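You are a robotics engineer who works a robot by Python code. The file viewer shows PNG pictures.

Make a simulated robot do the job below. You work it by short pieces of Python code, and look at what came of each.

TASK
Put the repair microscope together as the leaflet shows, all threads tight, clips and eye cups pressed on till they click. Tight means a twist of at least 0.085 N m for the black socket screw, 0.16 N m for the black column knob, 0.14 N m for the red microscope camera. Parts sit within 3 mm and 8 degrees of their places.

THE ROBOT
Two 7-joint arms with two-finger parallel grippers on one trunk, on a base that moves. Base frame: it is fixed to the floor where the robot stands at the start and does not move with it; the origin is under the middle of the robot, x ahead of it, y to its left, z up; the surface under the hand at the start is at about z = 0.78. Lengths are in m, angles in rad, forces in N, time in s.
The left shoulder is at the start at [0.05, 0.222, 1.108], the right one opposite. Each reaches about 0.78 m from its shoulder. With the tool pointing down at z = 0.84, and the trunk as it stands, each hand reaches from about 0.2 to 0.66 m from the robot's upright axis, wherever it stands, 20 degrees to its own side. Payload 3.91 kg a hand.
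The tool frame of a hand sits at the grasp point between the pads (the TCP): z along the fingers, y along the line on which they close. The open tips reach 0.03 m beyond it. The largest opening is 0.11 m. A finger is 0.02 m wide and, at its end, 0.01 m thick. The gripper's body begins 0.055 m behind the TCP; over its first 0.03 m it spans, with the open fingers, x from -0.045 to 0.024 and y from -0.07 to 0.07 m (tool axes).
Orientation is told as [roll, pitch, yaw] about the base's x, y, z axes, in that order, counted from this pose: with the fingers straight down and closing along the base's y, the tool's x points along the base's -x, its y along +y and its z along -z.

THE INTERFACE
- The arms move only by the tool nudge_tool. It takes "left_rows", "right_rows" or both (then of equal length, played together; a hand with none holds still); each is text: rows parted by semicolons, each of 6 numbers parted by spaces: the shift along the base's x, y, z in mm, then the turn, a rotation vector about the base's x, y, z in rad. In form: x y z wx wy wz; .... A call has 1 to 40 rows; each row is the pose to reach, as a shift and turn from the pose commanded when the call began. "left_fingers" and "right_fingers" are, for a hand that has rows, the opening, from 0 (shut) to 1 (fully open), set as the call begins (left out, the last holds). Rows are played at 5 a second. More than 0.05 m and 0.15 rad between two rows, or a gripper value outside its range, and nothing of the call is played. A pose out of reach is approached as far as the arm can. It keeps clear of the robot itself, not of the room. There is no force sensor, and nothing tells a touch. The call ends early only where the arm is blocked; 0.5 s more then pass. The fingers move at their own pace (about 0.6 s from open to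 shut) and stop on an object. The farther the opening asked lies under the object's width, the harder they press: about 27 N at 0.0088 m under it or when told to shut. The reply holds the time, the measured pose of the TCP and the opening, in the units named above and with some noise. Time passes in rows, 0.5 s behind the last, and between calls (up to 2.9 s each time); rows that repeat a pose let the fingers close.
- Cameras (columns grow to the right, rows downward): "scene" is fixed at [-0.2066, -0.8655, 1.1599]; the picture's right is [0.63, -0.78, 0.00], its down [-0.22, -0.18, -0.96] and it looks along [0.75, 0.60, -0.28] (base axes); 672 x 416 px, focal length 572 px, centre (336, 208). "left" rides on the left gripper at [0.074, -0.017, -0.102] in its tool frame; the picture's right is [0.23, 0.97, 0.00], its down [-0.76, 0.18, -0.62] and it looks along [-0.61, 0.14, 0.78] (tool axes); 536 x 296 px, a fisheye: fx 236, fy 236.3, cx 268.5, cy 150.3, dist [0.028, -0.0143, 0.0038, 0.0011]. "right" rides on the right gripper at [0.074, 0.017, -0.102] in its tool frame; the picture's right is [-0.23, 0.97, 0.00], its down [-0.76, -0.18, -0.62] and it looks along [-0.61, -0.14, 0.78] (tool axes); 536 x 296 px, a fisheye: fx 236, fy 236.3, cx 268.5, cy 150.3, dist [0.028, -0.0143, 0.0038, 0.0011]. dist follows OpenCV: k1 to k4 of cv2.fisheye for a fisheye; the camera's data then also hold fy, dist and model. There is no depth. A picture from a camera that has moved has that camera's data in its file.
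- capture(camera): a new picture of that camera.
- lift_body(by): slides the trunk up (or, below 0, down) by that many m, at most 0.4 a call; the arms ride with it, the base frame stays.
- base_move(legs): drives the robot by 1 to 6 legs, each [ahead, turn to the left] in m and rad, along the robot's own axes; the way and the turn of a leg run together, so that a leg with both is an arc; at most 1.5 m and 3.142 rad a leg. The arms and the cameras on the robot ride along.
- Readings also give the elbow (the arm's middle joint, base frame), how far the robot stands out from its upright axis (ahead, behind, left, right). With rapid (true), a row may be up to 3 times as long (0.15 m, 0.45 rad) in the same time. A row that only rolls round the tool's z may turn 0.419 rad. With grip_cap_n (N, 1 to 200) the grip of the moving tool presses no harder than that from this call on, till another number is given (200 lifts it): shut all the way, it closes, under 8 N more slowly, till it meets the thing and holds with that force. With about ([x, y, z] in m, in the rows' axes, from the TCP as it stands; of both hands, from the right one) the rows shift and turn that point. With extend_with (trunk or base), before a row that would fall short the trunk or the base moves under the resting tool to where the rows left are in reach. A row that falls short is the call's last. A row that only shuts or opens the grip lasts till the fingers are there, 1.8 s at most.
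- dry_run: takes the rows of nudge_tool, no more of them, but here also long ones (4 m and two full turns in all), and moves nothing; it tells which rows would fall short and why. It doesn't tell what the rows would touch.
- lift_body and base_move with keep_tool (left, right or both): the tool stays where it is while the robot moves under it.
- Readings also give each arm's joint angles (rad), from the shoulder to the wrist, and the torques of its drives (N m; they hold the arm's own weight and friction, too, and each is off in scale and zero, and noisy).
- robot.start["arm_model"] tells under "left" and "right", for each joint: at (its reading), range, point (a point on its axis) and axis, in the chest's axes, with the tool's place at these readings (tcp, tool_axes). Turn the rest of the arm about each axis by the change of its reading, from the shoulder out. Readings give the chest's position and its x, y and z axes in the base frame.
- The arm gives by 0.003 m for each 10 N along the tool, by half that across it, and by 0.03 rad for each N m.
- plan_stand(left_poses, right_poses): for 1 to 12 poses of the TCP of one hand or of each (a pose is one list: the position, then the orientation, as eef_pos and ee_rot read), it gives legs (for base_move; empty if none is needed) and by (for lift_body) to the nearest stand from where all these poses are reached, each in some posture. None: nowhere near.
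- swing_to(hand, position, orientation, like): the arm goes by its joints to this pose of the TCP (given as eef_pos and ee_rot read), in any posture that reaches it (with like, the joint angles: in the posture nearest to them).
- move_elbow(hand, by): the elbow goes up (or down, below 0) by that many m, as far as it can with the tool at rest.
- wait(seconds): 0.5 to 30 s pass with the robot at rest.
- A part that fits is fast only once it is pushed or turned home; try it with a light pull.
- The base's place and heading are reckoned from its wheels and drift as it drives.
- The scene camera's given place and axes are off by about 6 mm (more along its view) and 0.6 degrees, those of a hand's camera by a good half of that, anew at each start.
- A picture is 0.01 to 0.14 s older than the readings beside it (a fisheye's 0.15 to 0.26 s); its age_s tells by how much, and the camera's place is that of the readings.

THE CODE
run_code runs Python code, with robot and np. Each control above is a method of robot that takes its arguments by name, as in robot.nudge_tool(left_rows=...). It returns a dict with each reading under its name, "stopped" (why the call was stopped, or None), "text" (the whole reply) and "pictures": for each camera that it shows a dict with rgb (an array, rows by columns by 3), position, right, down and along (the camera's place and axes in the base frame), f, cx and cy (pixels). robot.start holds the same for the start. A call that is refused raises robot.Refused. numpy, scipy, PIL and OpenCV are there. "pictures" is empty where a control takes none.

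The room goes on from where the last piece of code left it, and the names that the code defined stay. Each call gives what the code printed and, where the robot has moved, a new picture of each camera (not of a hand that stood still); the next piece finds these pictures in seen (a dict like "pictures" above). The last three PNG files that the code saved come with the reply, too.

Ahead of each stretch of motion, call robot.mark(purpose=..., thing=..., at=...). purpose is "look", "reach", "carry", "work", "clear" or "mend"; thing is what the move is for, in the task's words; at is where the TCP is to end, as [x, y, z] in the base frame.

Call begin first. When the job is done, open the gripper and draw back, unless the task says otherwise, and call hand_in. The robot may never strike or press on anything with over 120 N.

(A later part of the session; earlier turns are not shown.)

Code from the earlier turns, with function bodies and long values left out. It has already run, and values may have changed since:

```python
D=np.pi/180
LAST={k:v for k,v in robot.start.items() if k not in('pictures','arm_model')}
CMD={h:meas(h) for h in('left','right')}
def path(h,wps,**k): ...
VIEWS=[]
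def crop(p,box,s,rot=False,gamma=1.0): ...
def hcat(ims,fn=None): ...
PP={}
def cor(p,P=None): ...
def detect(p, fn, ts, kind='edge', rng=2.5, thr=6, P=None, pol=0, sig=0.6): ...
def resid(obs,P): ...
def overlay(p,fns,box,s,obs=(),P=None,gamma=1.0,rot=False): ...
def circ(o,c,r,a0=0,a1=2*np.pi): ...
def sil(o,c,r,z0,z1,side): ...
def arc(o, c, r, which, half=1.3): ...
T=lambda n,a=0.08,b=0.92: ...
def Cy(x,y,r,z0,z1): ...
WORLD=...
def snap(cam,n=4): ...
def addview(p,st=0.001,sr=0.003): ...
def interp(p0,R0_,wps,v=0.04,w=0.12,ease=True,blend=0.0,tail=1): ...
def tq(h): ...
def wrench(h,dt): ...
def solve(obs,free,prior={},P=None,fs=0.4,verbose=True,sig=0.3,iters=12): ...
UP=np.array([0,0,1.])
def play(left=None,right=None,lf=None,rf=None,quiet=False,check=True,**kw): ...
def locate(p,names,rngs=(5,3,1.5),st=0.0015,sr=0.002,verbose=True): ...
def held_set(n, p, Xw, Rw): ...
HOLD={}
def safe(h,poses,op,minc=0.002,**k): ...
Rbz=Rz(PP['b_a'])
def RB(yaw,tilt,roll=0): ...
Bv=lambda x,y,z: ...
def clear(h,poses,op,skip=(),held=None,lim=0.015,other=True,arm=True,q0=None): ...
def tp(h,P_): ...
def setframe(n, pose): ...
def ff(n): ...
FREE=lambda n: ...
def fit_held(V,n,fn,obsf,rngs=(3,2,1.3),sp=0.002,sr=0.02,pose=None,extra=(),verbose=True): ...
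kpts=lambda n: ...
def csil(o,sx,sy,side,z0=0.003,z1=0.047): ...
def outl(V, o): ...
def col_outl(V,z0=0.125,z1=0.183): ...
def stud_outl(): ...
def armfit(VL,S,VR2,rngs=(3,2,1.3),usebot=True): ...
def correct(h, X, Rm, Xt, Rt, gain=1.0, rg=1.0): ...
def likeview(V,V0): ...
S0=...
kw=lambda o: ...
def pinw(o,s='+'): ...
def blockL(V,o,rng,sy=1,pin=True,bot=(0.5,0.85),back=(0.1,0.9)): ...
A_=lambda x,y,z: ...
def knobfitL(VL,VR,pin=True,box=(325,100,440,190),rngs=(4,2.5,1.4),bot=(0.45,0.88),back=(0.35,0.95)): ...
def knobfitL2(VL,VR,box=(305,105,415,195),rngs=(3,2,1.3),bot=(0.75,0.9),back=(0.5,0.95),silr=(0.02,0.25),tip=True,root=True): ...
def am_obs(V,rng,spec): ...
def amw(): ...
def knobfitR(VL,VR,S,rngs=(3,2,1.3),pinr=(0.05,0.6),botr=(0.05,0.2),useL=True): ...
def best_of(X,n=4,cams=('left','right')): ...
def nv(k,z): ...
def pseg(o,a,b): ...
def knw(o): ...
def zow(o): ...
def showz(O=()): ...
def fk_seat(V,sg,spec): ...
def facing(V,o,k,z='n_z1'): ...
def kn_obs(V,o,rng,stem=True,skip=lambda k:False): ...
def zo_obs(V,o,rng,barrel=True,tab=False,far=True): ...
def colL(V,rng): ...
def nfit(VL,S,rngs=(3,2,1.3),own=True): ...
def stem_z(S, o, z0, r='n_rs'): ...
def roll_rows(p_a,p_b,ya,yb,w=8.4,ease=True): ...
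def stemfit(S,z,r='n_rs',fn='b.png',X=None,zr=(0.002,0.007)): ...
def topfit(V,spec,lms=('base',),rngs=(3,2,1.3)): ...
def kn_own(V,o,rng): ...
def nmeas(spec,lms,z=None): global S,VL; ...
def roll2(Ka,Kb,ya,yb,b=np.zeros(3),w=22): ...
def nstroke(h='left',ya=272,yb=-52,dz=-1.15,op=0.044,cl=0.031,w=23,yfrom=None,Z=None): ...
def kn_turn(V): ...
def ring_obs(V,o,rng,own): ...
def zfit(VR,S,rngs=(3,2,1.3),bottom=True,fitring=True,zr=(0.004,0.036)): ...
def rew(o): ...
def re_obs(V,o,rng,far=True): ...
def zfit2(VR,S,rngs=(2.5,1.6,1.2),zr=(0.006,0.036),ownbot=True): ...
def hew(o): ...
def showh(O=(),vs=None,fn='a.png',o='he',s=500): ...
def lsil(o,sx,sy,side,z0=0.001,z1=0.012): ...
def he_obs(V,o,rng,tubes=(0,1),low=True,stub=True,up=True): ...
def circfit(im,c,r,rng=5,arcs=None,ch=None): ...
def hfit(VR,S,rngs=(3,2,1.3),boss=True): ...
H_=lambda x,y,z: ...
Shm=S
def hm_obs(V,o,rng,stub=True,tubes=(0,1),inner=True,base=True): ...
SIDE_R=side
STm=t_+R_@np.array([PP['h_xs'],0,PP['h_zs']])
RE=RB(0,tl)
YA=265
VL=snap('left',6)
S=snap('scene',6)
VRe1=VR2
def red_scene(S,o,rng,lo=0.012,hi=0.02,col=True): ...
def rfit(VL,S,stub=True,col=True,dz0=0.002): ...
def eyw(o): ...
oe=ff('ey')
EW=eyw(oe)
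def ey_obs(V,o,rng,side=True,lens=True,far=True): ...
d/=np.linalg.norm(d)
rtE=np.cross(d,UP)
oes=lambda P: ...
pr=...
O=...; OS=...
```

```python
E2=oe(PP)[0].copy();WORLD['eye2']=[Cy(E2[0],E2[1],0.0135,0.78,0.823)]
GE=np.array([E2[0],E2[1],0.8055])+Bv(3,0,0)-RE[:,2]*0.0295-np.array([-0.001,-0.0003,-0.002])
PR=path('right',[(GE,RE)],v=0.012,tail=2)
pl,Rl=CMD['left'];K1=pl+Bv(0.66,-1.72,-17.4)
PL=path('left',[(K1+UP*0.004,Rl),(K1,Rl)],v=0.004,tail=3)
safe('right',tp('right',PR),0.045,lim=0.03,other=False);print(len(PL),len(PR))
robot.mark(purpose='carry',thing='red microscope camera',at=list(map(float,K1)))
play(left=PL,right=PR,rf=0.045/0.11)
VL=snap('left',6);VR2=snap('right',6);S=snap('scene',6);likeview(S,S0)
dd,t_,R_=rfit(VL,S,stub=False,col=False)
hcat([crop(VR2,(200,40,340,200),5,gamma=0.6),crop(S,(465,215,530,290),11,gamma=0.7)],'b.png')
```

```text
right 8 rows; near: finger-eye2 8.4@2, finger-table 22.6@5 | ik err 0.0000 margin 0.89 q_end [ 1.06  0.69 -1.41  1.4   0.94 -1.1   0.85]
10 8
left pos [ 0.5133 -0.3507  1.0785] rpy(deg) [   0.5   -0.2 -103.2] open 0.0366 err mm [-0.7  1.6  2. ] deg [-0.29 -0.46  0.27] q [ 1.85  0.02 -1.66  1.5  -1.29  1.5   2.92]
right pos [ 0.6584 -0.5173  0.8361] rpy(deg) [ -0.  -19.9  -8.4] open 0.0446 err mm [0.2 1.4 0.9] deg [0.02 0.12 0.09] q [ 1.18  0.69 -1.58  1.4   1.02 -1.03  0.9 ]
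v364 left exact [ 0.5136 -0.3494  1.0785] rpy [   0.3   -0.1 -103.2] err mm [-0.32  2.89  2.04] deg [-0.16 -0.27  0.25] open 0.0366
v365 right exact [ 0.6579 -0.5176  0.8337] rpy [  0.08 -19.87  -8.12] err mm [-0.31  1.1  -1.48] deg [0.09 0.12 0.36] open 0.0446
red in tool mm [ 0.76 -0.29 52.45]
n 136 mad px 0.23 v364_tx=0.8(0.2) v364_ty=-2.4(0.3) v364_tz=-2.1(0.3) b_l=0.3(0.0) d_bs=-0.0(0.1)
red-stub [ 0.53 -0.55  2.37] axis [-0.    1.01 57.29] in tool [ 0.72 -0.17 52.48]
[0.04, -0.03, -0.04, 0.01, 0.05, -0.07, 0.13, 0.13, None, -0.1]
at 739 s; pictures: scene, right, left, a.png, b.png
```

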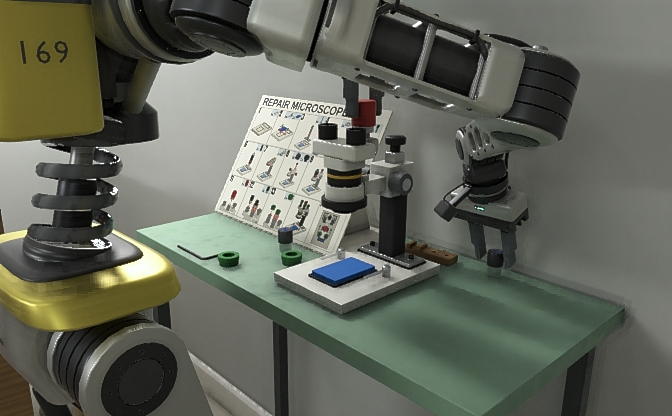

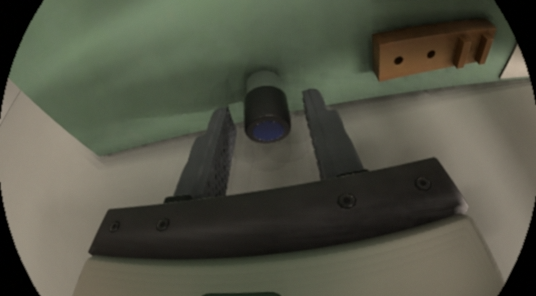

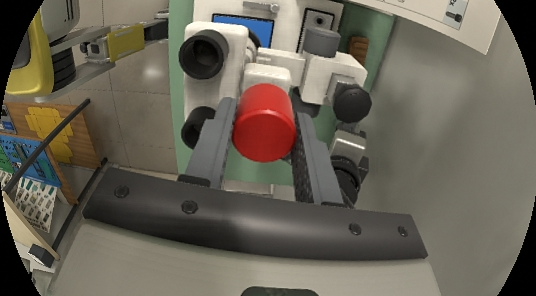

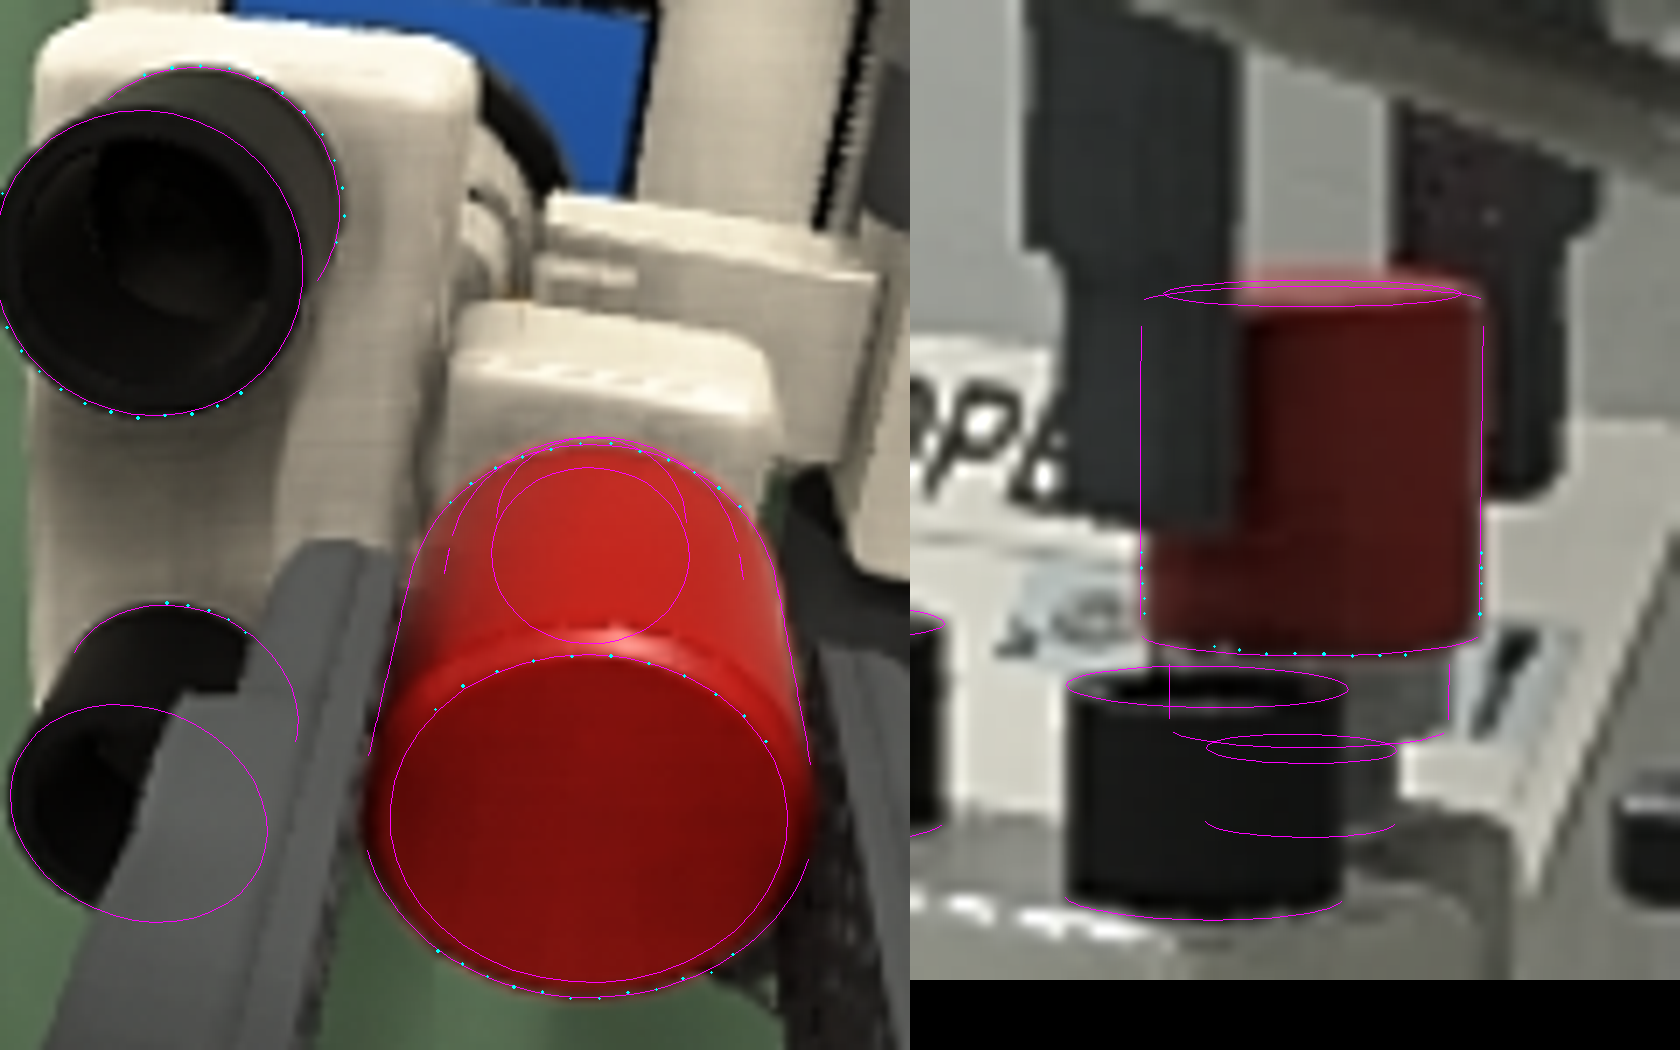

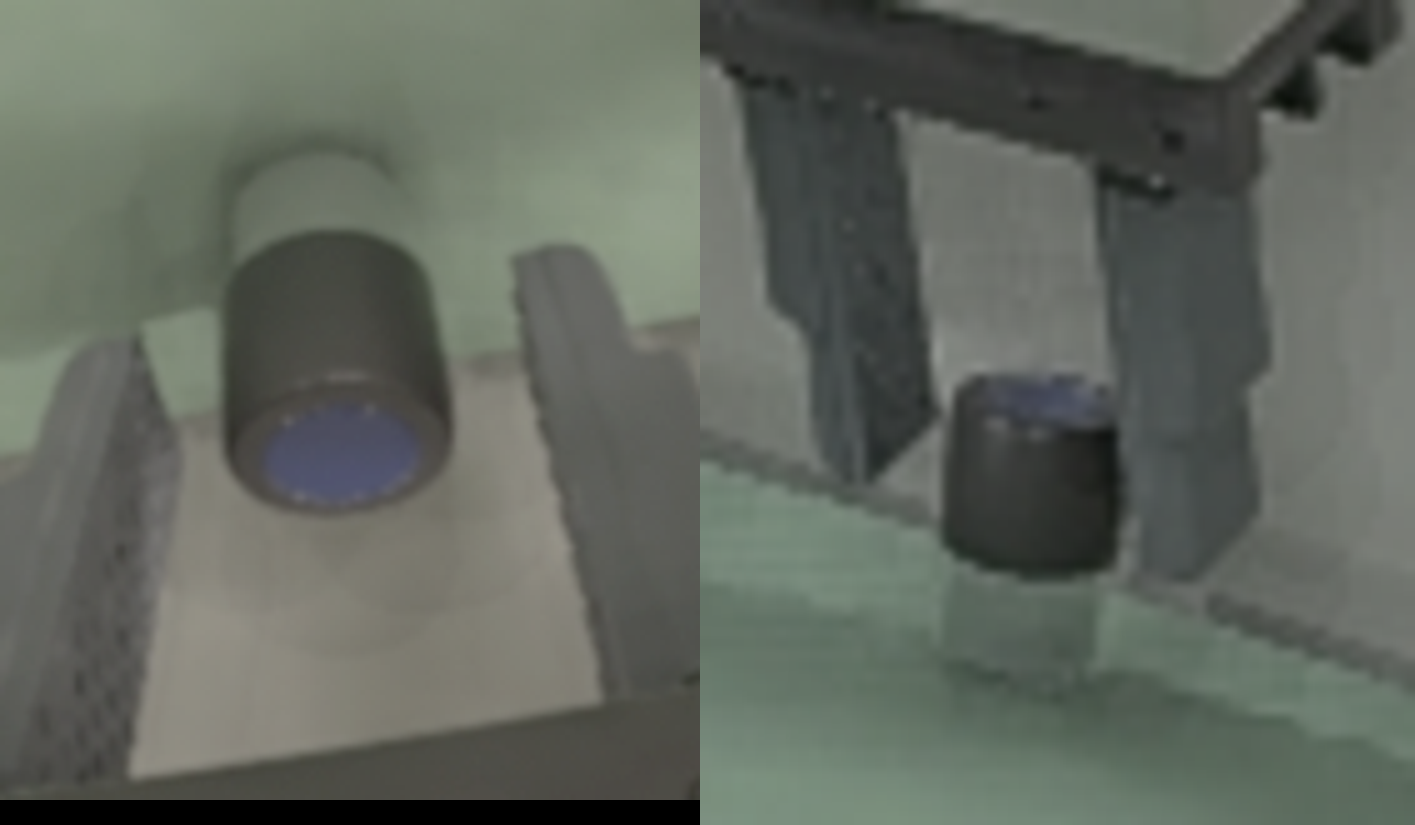

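```python
VRe2=VR2
O=fit_held(VR2,'eyeR','ey',lambda V,o,r:ey_obs(V,o,r),rngs=(4,3,2,1.3),sp=0.002,sr=0.002,pose=(E2,Rbz))
g,Rg=HOLD['eyeR'];gm=g+Rg@np.array([0,0,0.033]);print('mid body in tool',gm*1000)
p0,R_=CMD['right'];dy=(gm[1]-0.0003)
pl,Rl=CMD['left'];K2=pl+Bv(-0.5,0.5,0);tql0=tq('left')
PL=[(K2-UP*0.0003,Rl)]*2+interp(K2-UP*0.0003,Rl,[(K2-UP*0.0075,Rl)],v=0.002,tail=3)
play(left=PL,right=[(p0+R_[:,1]*dy,R_)],rf=0.0,grip_cap_n=200)
print(wrench('left',tq('left')-tql0),tq('left'))
VL=snap('left',6);VR2=snap('right',6);S=snap('scene',6);likeview(S,S0)
dd,t_,R_=rfit(VL,S,stub=False,col=False)
```

```text
n 58 mad px 0.17 ey_x=665.3(0.2) ey_y=-519.0(0.1) ey_z=779.9(0.2) ey_u=-0.7(1.9) ey_v=-0.2(1.9) ey_w=-0.0(2.0)
eyeR in tool mm [11.24 -0.48 53.19]
mid body in tool [ 0.027  -0.4077 22.1483]
left pos [ 0.5124 -0.3503  1.0709] rpy(deg) [   0.2    0.2 -103.1] open 0.0366 err mm [-1.1  1.4  1.9] deg [ 0.17 -0.28  0.32] q [ 1.84  0.02 -1.67  1.51 -1.3   1.5   2.92]
right pos [ 0.658  -0.5184  0.8356] rpy(deg) [ -0.  -19.9  -8.4] open 0.0266 err mm [-0.1  1.   0.4] deg [0.02 0.12 0.09] q [ 1.18  0.69 -1.58  1.4   1.02 -1.03  0.9 ]
[-0.5  2.   3.2] [15.82  1.33  4.91 -1.97 -0.13 -0.51  0.11]
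v367 left exact [ 0.5134 -0.3498  1.072 ] rpy [   0.24    0.11 -103.17] err mm [-0.18  1.91  3.06] deg [ 0.05 -0.26  0.28] open 0.0366
v368 right exact [ 0.6568 -0.5179  0.8334] rpy [ -0.02 -19.83  -8.17] err mm [-1.31  1.45 -1.82] deg [0.01 0.17 0.28] open 0.0266
red in tool mm [ 0.85 -0.14 52.37]
n 134 mad px 0.18 v367_tx=0.4(0.2) v367_ty=-1.6(0.3) v367_tz=-2.2(0.3) b_l=0.2(0.0) d_bs=-0.3(0.1)
red-stub [-0.18  0.11 -4.11] axis [-0.07  0.72 57.29] in tool [ 0.87 -0.07 52.34]
[0.04, -0.04, -0.04, 0.03, -0.0, -0.06, 0.09, 0.19, None, -0.19]
at 741 s; pictures: scene, right, left, a.png
```

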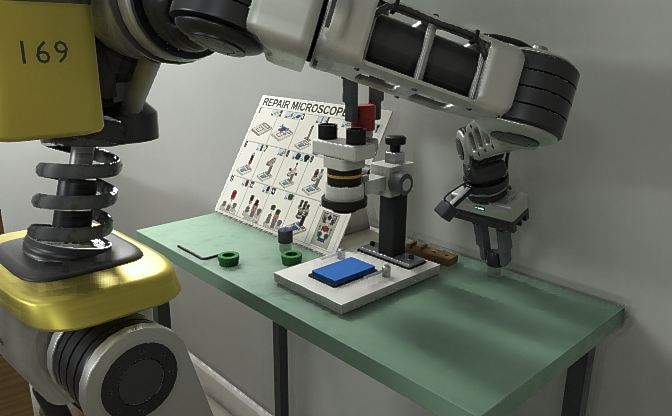

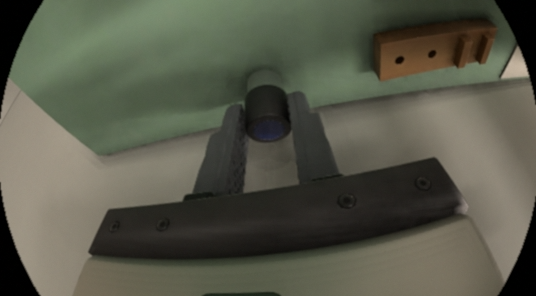

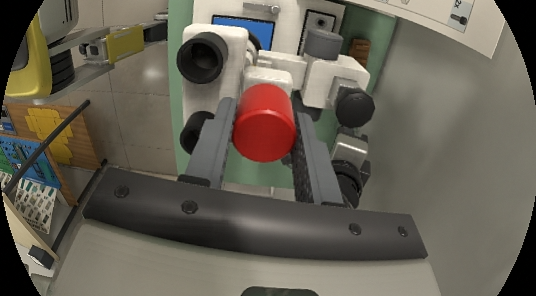

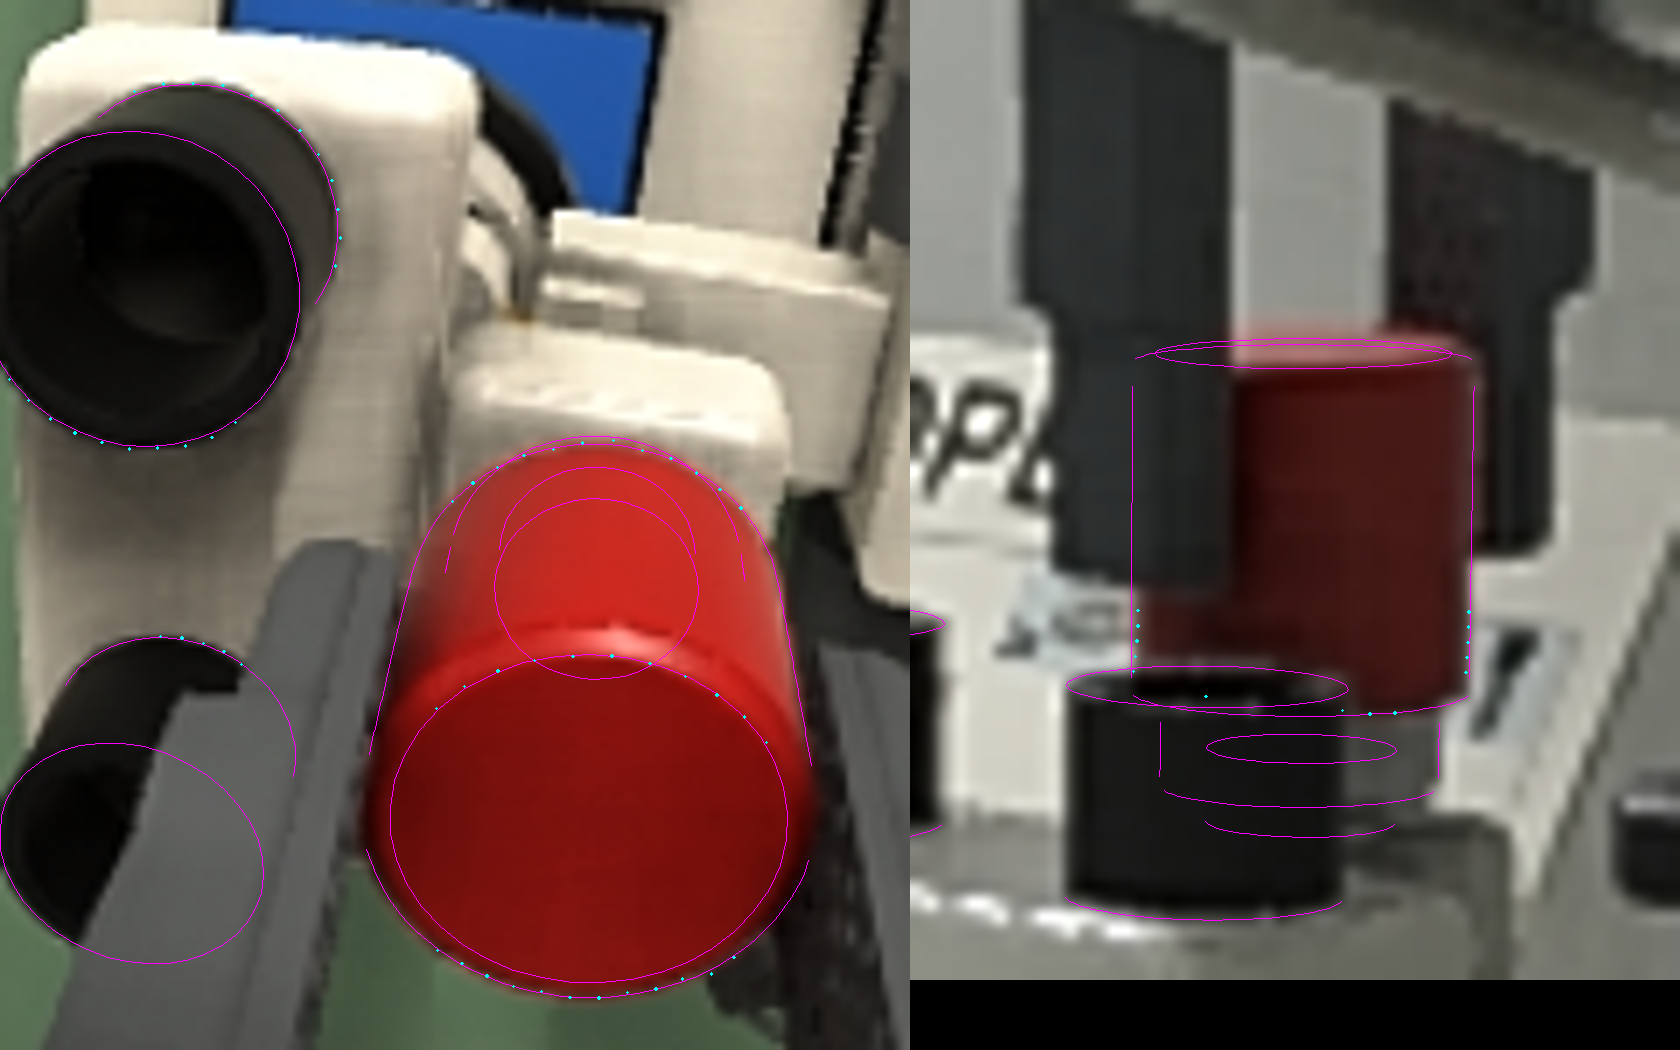

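```python
VRe3=VR2
pl,Rl=CMD['left'];bR=np.array([-0.5,0.15,0])*1e-3;K=pl+Rl@bR+Bv(0,0.3,0)
robot.mark(purpose='work',thing='red microscope camera',at=list(map(float,K-UP*0.004)))
P_=roll2(K,K-UP*0.0013,YA,-58,b=bR,w=18)
clear('left',P_,0.037,lim=0.02)
play(left=P_+[P_[-1]]*2,lf=0.0326/0.11,rapid=True,check=False)
ZK=[K-UP*0.0013];TURN=[YA+58]
print(wrench('left',tq('left')-tql0),tq('left'))
VL=snap('left',6);S=snap('scene',6);likeview(S,S0)
def red_h(S,fn='a.png',z0=None):
    od=lambda P:(STm+rtS*P['sf_l']+UP*P['sf_z'],Rbz);PP.update(sf_l=0.,sf_z=PP['sf_z'] if z0 is None else z0)
    for rng in(2,1.5,1.2):
        O=[detect(S,sil(od,(0,0,0),'d_r',0.012,0.02,SIDE_R),T(5),'edge',rng,3),detect(S,sil(od,(0,0,0),'d_rc',0.003,0.008,SIDE_R),T(5),'edge',rng,3),detect(S,arc(od,(0,0,'d_z0'),'d_r','near',1.2),T(6,0.62,0.9),'edge',rng,2,pol=(-0.8,0.45,0.45)),detect(S,arc(od,(0,0,'d_z1'),'d_r','far',0.6),T(8),'edge',rng,3)]
        solve(O[:3],['sf_l','sf_z'],verbose=False,fs=1.)
    print('red: sideways %.2f height %.2f'%(PP['sf_l']*1e3,PP['sf_z']*1e3),[round(float(np.median(r)),2) if len(r) else None for r in resid(O,PP)])
    return overlay(S,sum(rew(od).values(),[]),(340,95,390,150),14,O)
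d=STm-cor(S)['position'];d[2]=0;d/=np.linalg.norm(d);rtS=np.cross(d,UP)
Sr0=VIEWS[[v['name'] for v in VIEWS].index('v369')];print(Sr0['cam'])
hcat([red_h(Sr0,z0=-0.004),red_h(S,z0=-0.005)],'a.png')
```

```text
left 19 rows; near: finger-headM 8.5@16 | ik err 0.0000 margin 0.28 q_end [ 1.8   0.02 -1.63  1.5  -1.34  1.53 -2.72]
left pos [ 0.5134 -0.3495  1.0704] rpy(deg) [  0.1   0.  -66.2] open 0.0367 err mm [0.1 2.  2.7] deg [ 0.05 -0.1   0.22] q [ 1.64  0.02 -1.45  1.51 -1.51  1.7  -2.69]
[1.5 0.2 2.8] [15.83  0.22  4.74 -0.28 -0.04 -0.09  0.11]
v370 left exact [ 0.514  -0.3499  1.0706] rpy [  0.16   0.   -66.21] err mm [0.77 1.62 2.97] deg [ 0.07 -0.14  0.24] open 0.0367
scene
red: sideways -0.27 height -2.07 [-0.21, 0.18, None, -0.28]
red: sideways -0.25 height -3.43 [-0.22, 0.19, None, 0.35]
at 746 s; pictures: scene, left, a.png
```

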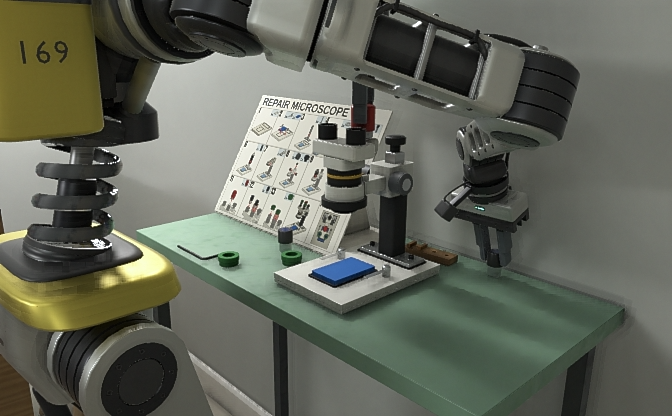

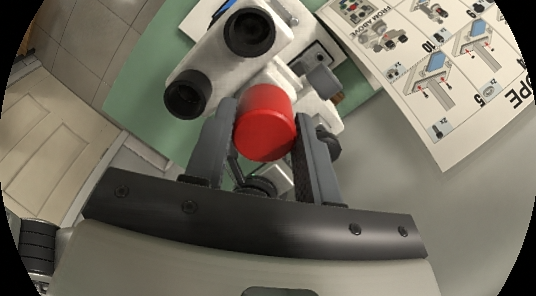

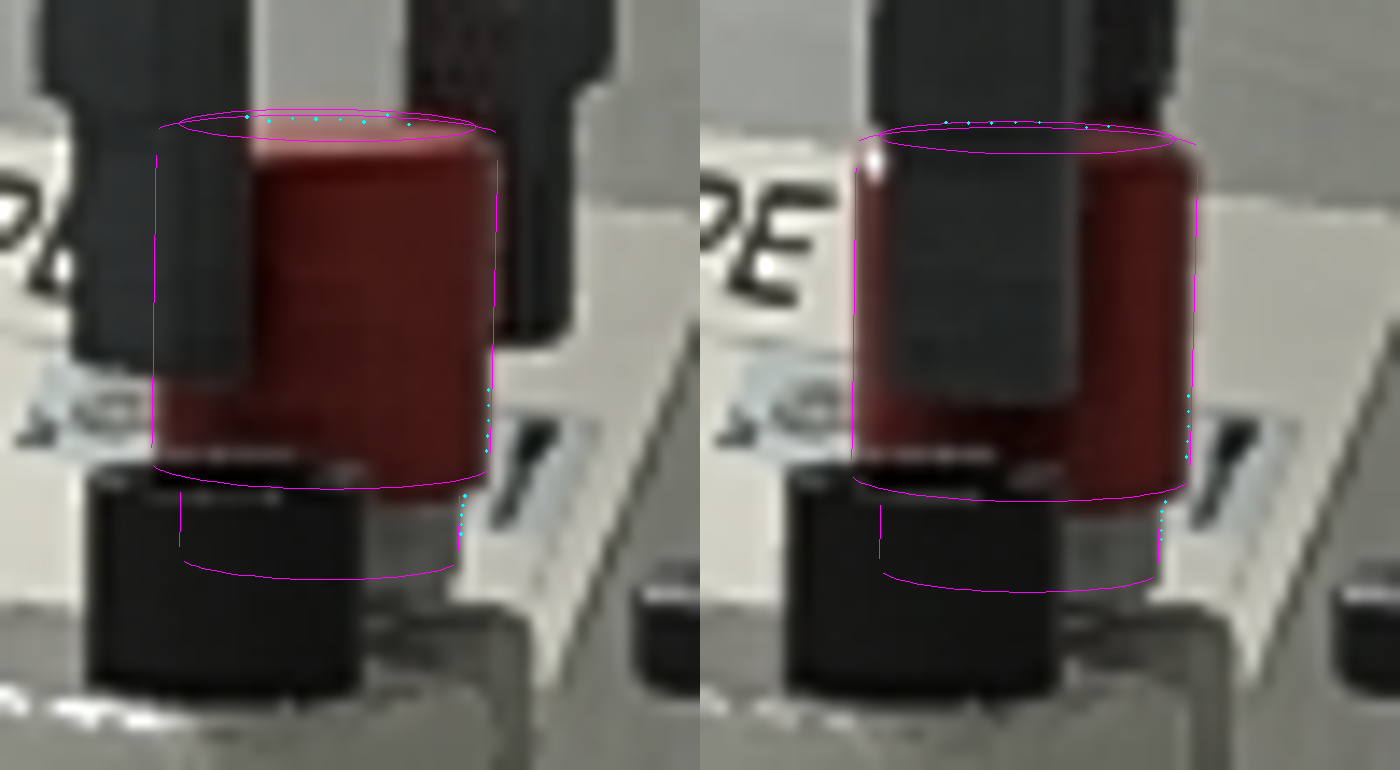

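```python
def red_h(S,z0=None):
    od=lambda P:(STm+rtS*P['sf_l']+UP*P['sf_z'],Rbz);PP.update(sf_l=0.,sf_z=PP['sf_z'] if z0 is None else z0)
    for rng in(2,1.5,1.2):
        O=[detect(S,sil(od,(0,0,0),'d_r',0.012,0.02,SIDE_R),T(5),'edge',rng,3),detect(S,sil(od,(0,0,0),'d_rc',0.003,0.008,SIDE_R),T(5),'edge',rng,3),detect(S,arc(od,(0,0,'d_z0'),'d_r','near',1.2),T(6,0.64,0.82),'edge',rng,1,pol=(0.8,-0.45,-0.45))]
        if not len(O[2]['ts']):O[2]=detect(S,arc(od,(0,0,'d_z0'),'d_r','near',1.2),T(6,0.64,0.82),'edge',rng,1,pol=(-0.8,0.45,0.45))
        solve(O,['sf_l','sf_z'],verbose=False,fs=1.)
    print('red: sideways %.2f height %.2f'%(PP['sf_l']*1e3,PP['sf_z']*1e3),[round(float(np.median(r)),2) if len(r) else None for r in resid(O,PP)])
    return overlay(S,sum(rew(od).values(),[]),(340,95,390,150),12,O)
ims=[red_h(Sr0,z0=-0.004),red_h(S,z0=-0.005)]
ZK[0]=ZK[0]+UP*0.0004
nstroke('left',YA,-58,dz=-1.15,op=0.045,cl=0.0326)
S=snap('scene',6);likeview(S,S0);ims.append(red_h(S,z0=-0.0065));hcat(ims,'a.png')
```

```text
red: sideways -0.30 height -3.86 [-0.17, 0.19, 0.03]
red: sideways -0.29 height -4.78 [-0.21, 0.23, 0.01]
turned 646 open 0.0371 tq [16.84  0.38  5.5  -0.6  -0.12 -0.11  0.08] err [-1.1  0.6  1.9] [-0.1  -0.48  0.11]
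red: sideways 0.46 height -5.59 [-0.28, 0.32, -0.01]
at 754 s; pictures: scene, a.png
```

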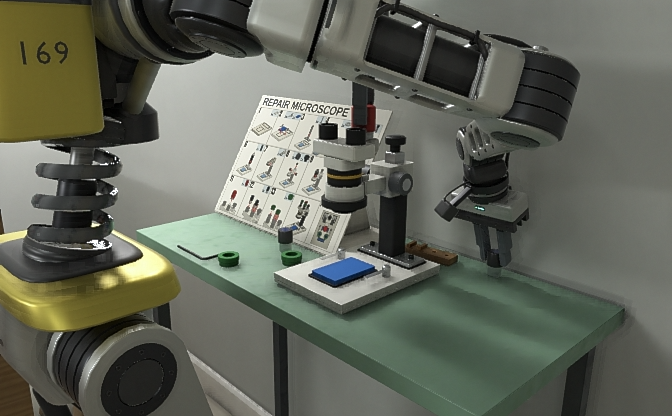

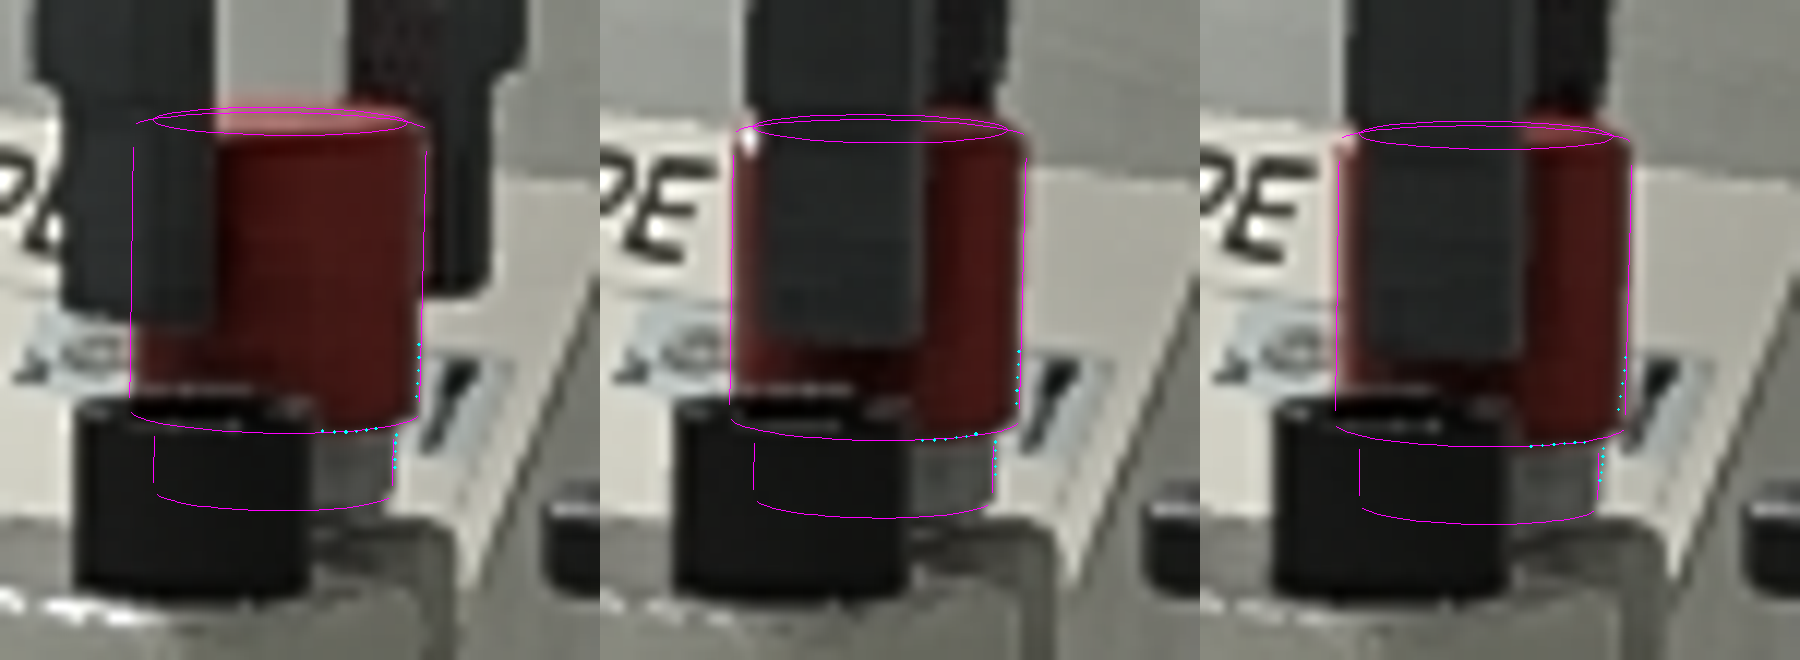

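```python
ZK[0]=ZK[0]+UP*0.0003
nstroke('left',YA,-58,dz=-0.9,op=0.045,cl=0.0326)
S=snap('scene',6);likeview(S,S0);ims=ims[-1:]+[red_h(S,z0=-0.0065)];hcat(ims,'a.png')
```

```text
turned 969 open 0.0373 tq [16.42  1.32  4.69 -0.74 -0.3   0.05  0.11] err [-1.   3.1  0.8] [-0.44 -0.13  0.22]
red: sideways 0.26 height -6.74 [-0.27, 0.23, -0.01]
at 763 s; pictures: scene, a.png
```

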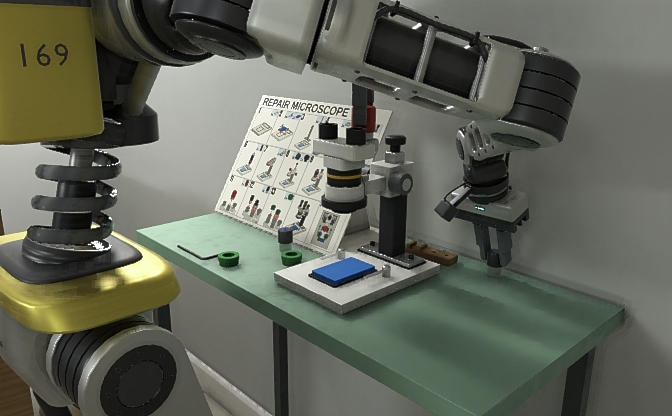

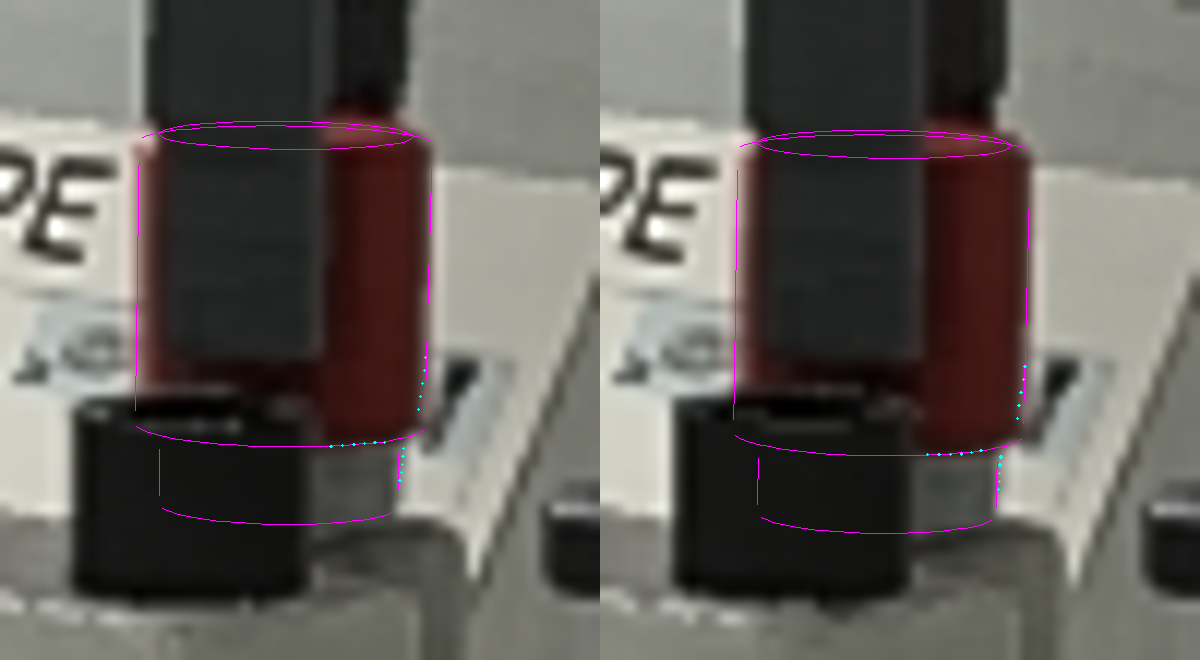

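```python
VL=snap('left',6)
o=ff('hm');HW=hew(o);hw=HW['tubeO']+HW['tubeB']+HW['tubeS']+HW['upB']+HW['loB']
hcat([overlay(Shm,hw,(305,115,400,200),9),overlay(S,hw,(305,115,400,200),9)],'a.png')
OL=locate(VL,['base','mat'])
hcat([overlay(VL,hw+HW['poT'],(140,0,360,170),6)],'b.png')
```

```text
v374 left exact [ 0.5125 -0.3493  1.0678] rpy [  0.02  -0.53 -66.22] err mm [-1.13  2.65  1.46] deg [-0.47 -0.23  0.24] open 0.0373
n 46 mad px 0.85 v374_tx=1.6(0.7) v374_rx=1.8(1.8) v374_ty=2.2(0.7) v374_ry=0.3(1.8) v374_tz=-7.1(0.7) v374_rz=4.0(1.9)
at 763 s; pictures: a.png, b.png
```

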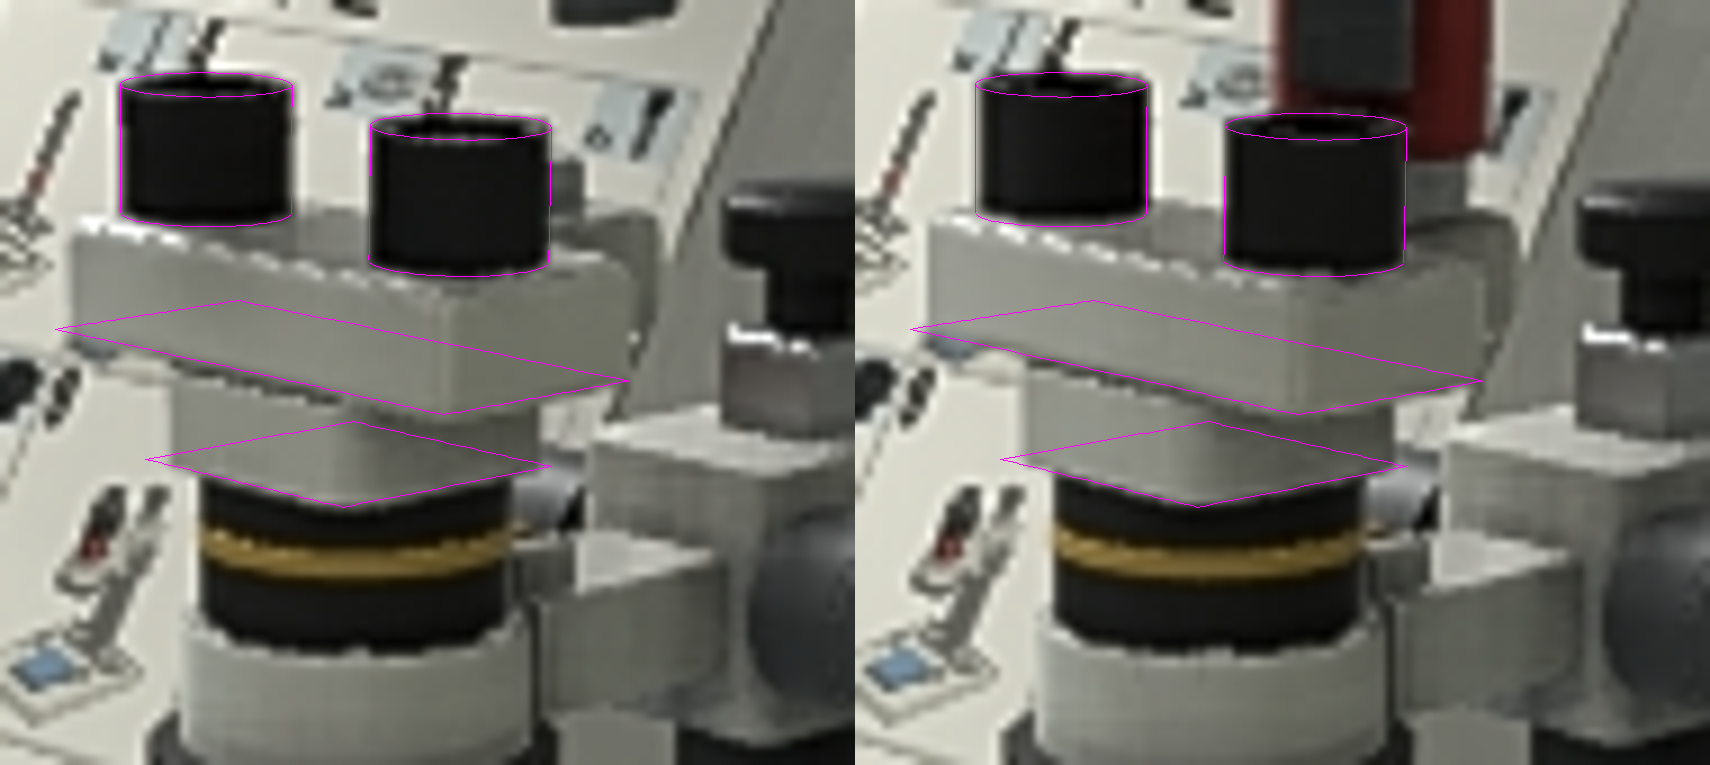

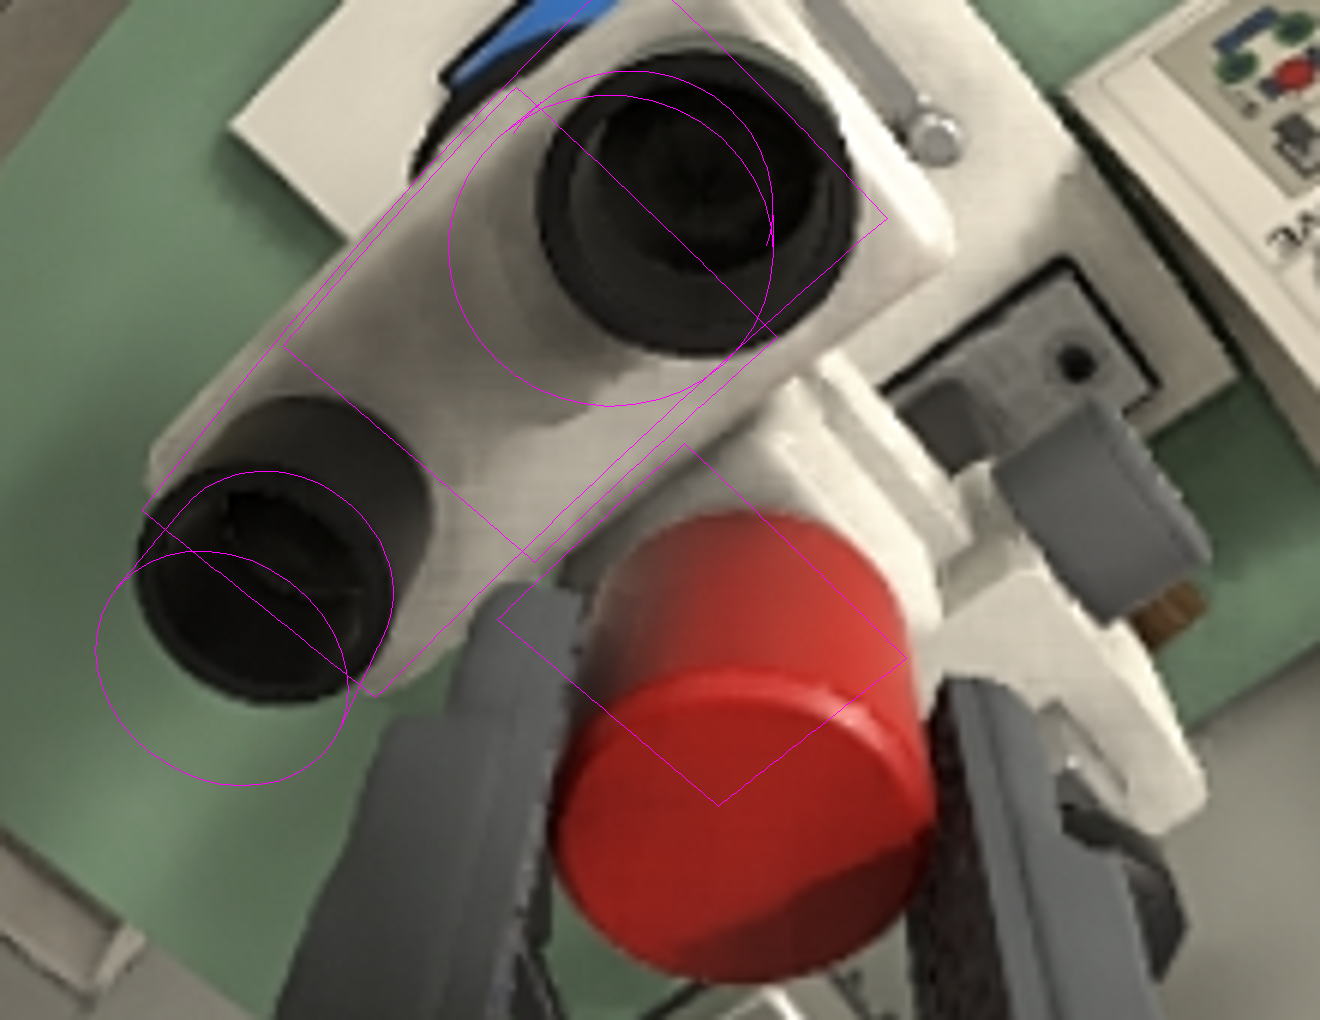

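```python
nstroke('left',YA,-58,dz=-0.9,op=0.045,cl=0.0326)
S=snap('scene',6);likeview(S,S0);ims=ims[-1:]+[red_h(S,z0=-0.0075)];hcat(ims,'a.png')
```

```text
turned 1292 open 0.0378 tq [17.91  0.91  5.06 -0.82 -0.13  0.34 -0.08] err [-0.6  2.5  2.8] [ 0.27 -0.32  0.79]
red: sideways -0.02 height -6.68 [-0.27, 0.23, -0.01]
at 772 s; pictures: scene, a.png
```

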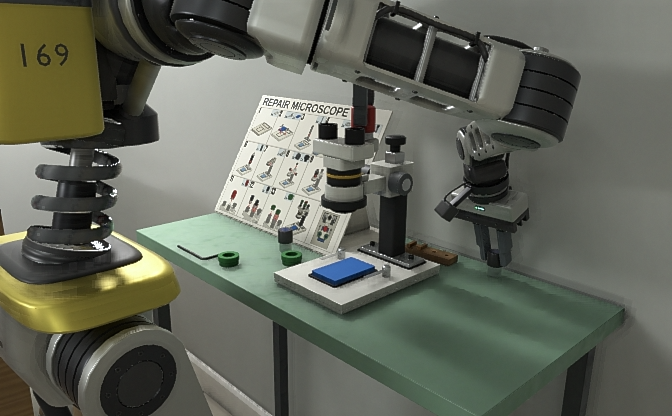

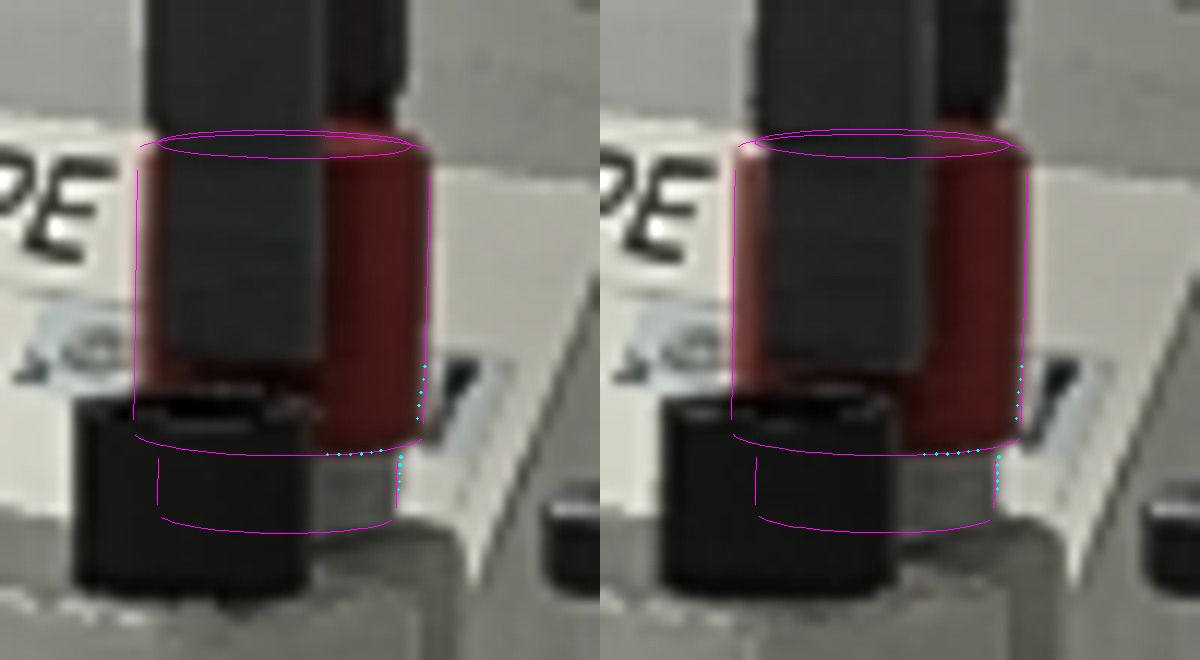

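```python
K=ZK[0]+UP*0.0007
P_=[(K,RB(-58,0))]*2+[(K,RB(y,0)) for y in(-61,-64,-67,-69,-69)]
play(left=P_,lf=0.0305/0.11,check=False)
ts=[]
for i in range(1):ts.append(tq('left'))
print(ts,LAST['left_joint angles'])
S=snap('scene',6);likeview(S,S0);ims=ims[-1:]+[red_h(S,z0=-0.007)];hcat(ims,'a.png')
hcat([overlay(Shm,hw,(305,115,400,215),9),overlay(S,hw,(305,115,400,215),9)],'b.png')
```

```text
left pos [ 0.5128 -0.35    1.0672] rpy(deg) [  0.2   0.  -77.2] open 0.0367 err mm [-0.8  1.9  1.1] deg [ 0.04 -0.17  0.28] q [ 1.64  0.02 -1.44  1.51 -1.52  1.7  -2.88]
[array([17.58,  0.3 ,  5.31, -0.33, -0.21,  0.16,  0.09])] [1.637, 0.017, -1.445, 1.51, -1.515, 1.703, -2.878]
red: sideways 0.25 height -6.67 [-0.33, 0.27, 0.01]
at 774 s; pictures: scene, left, a.png, b.png
```

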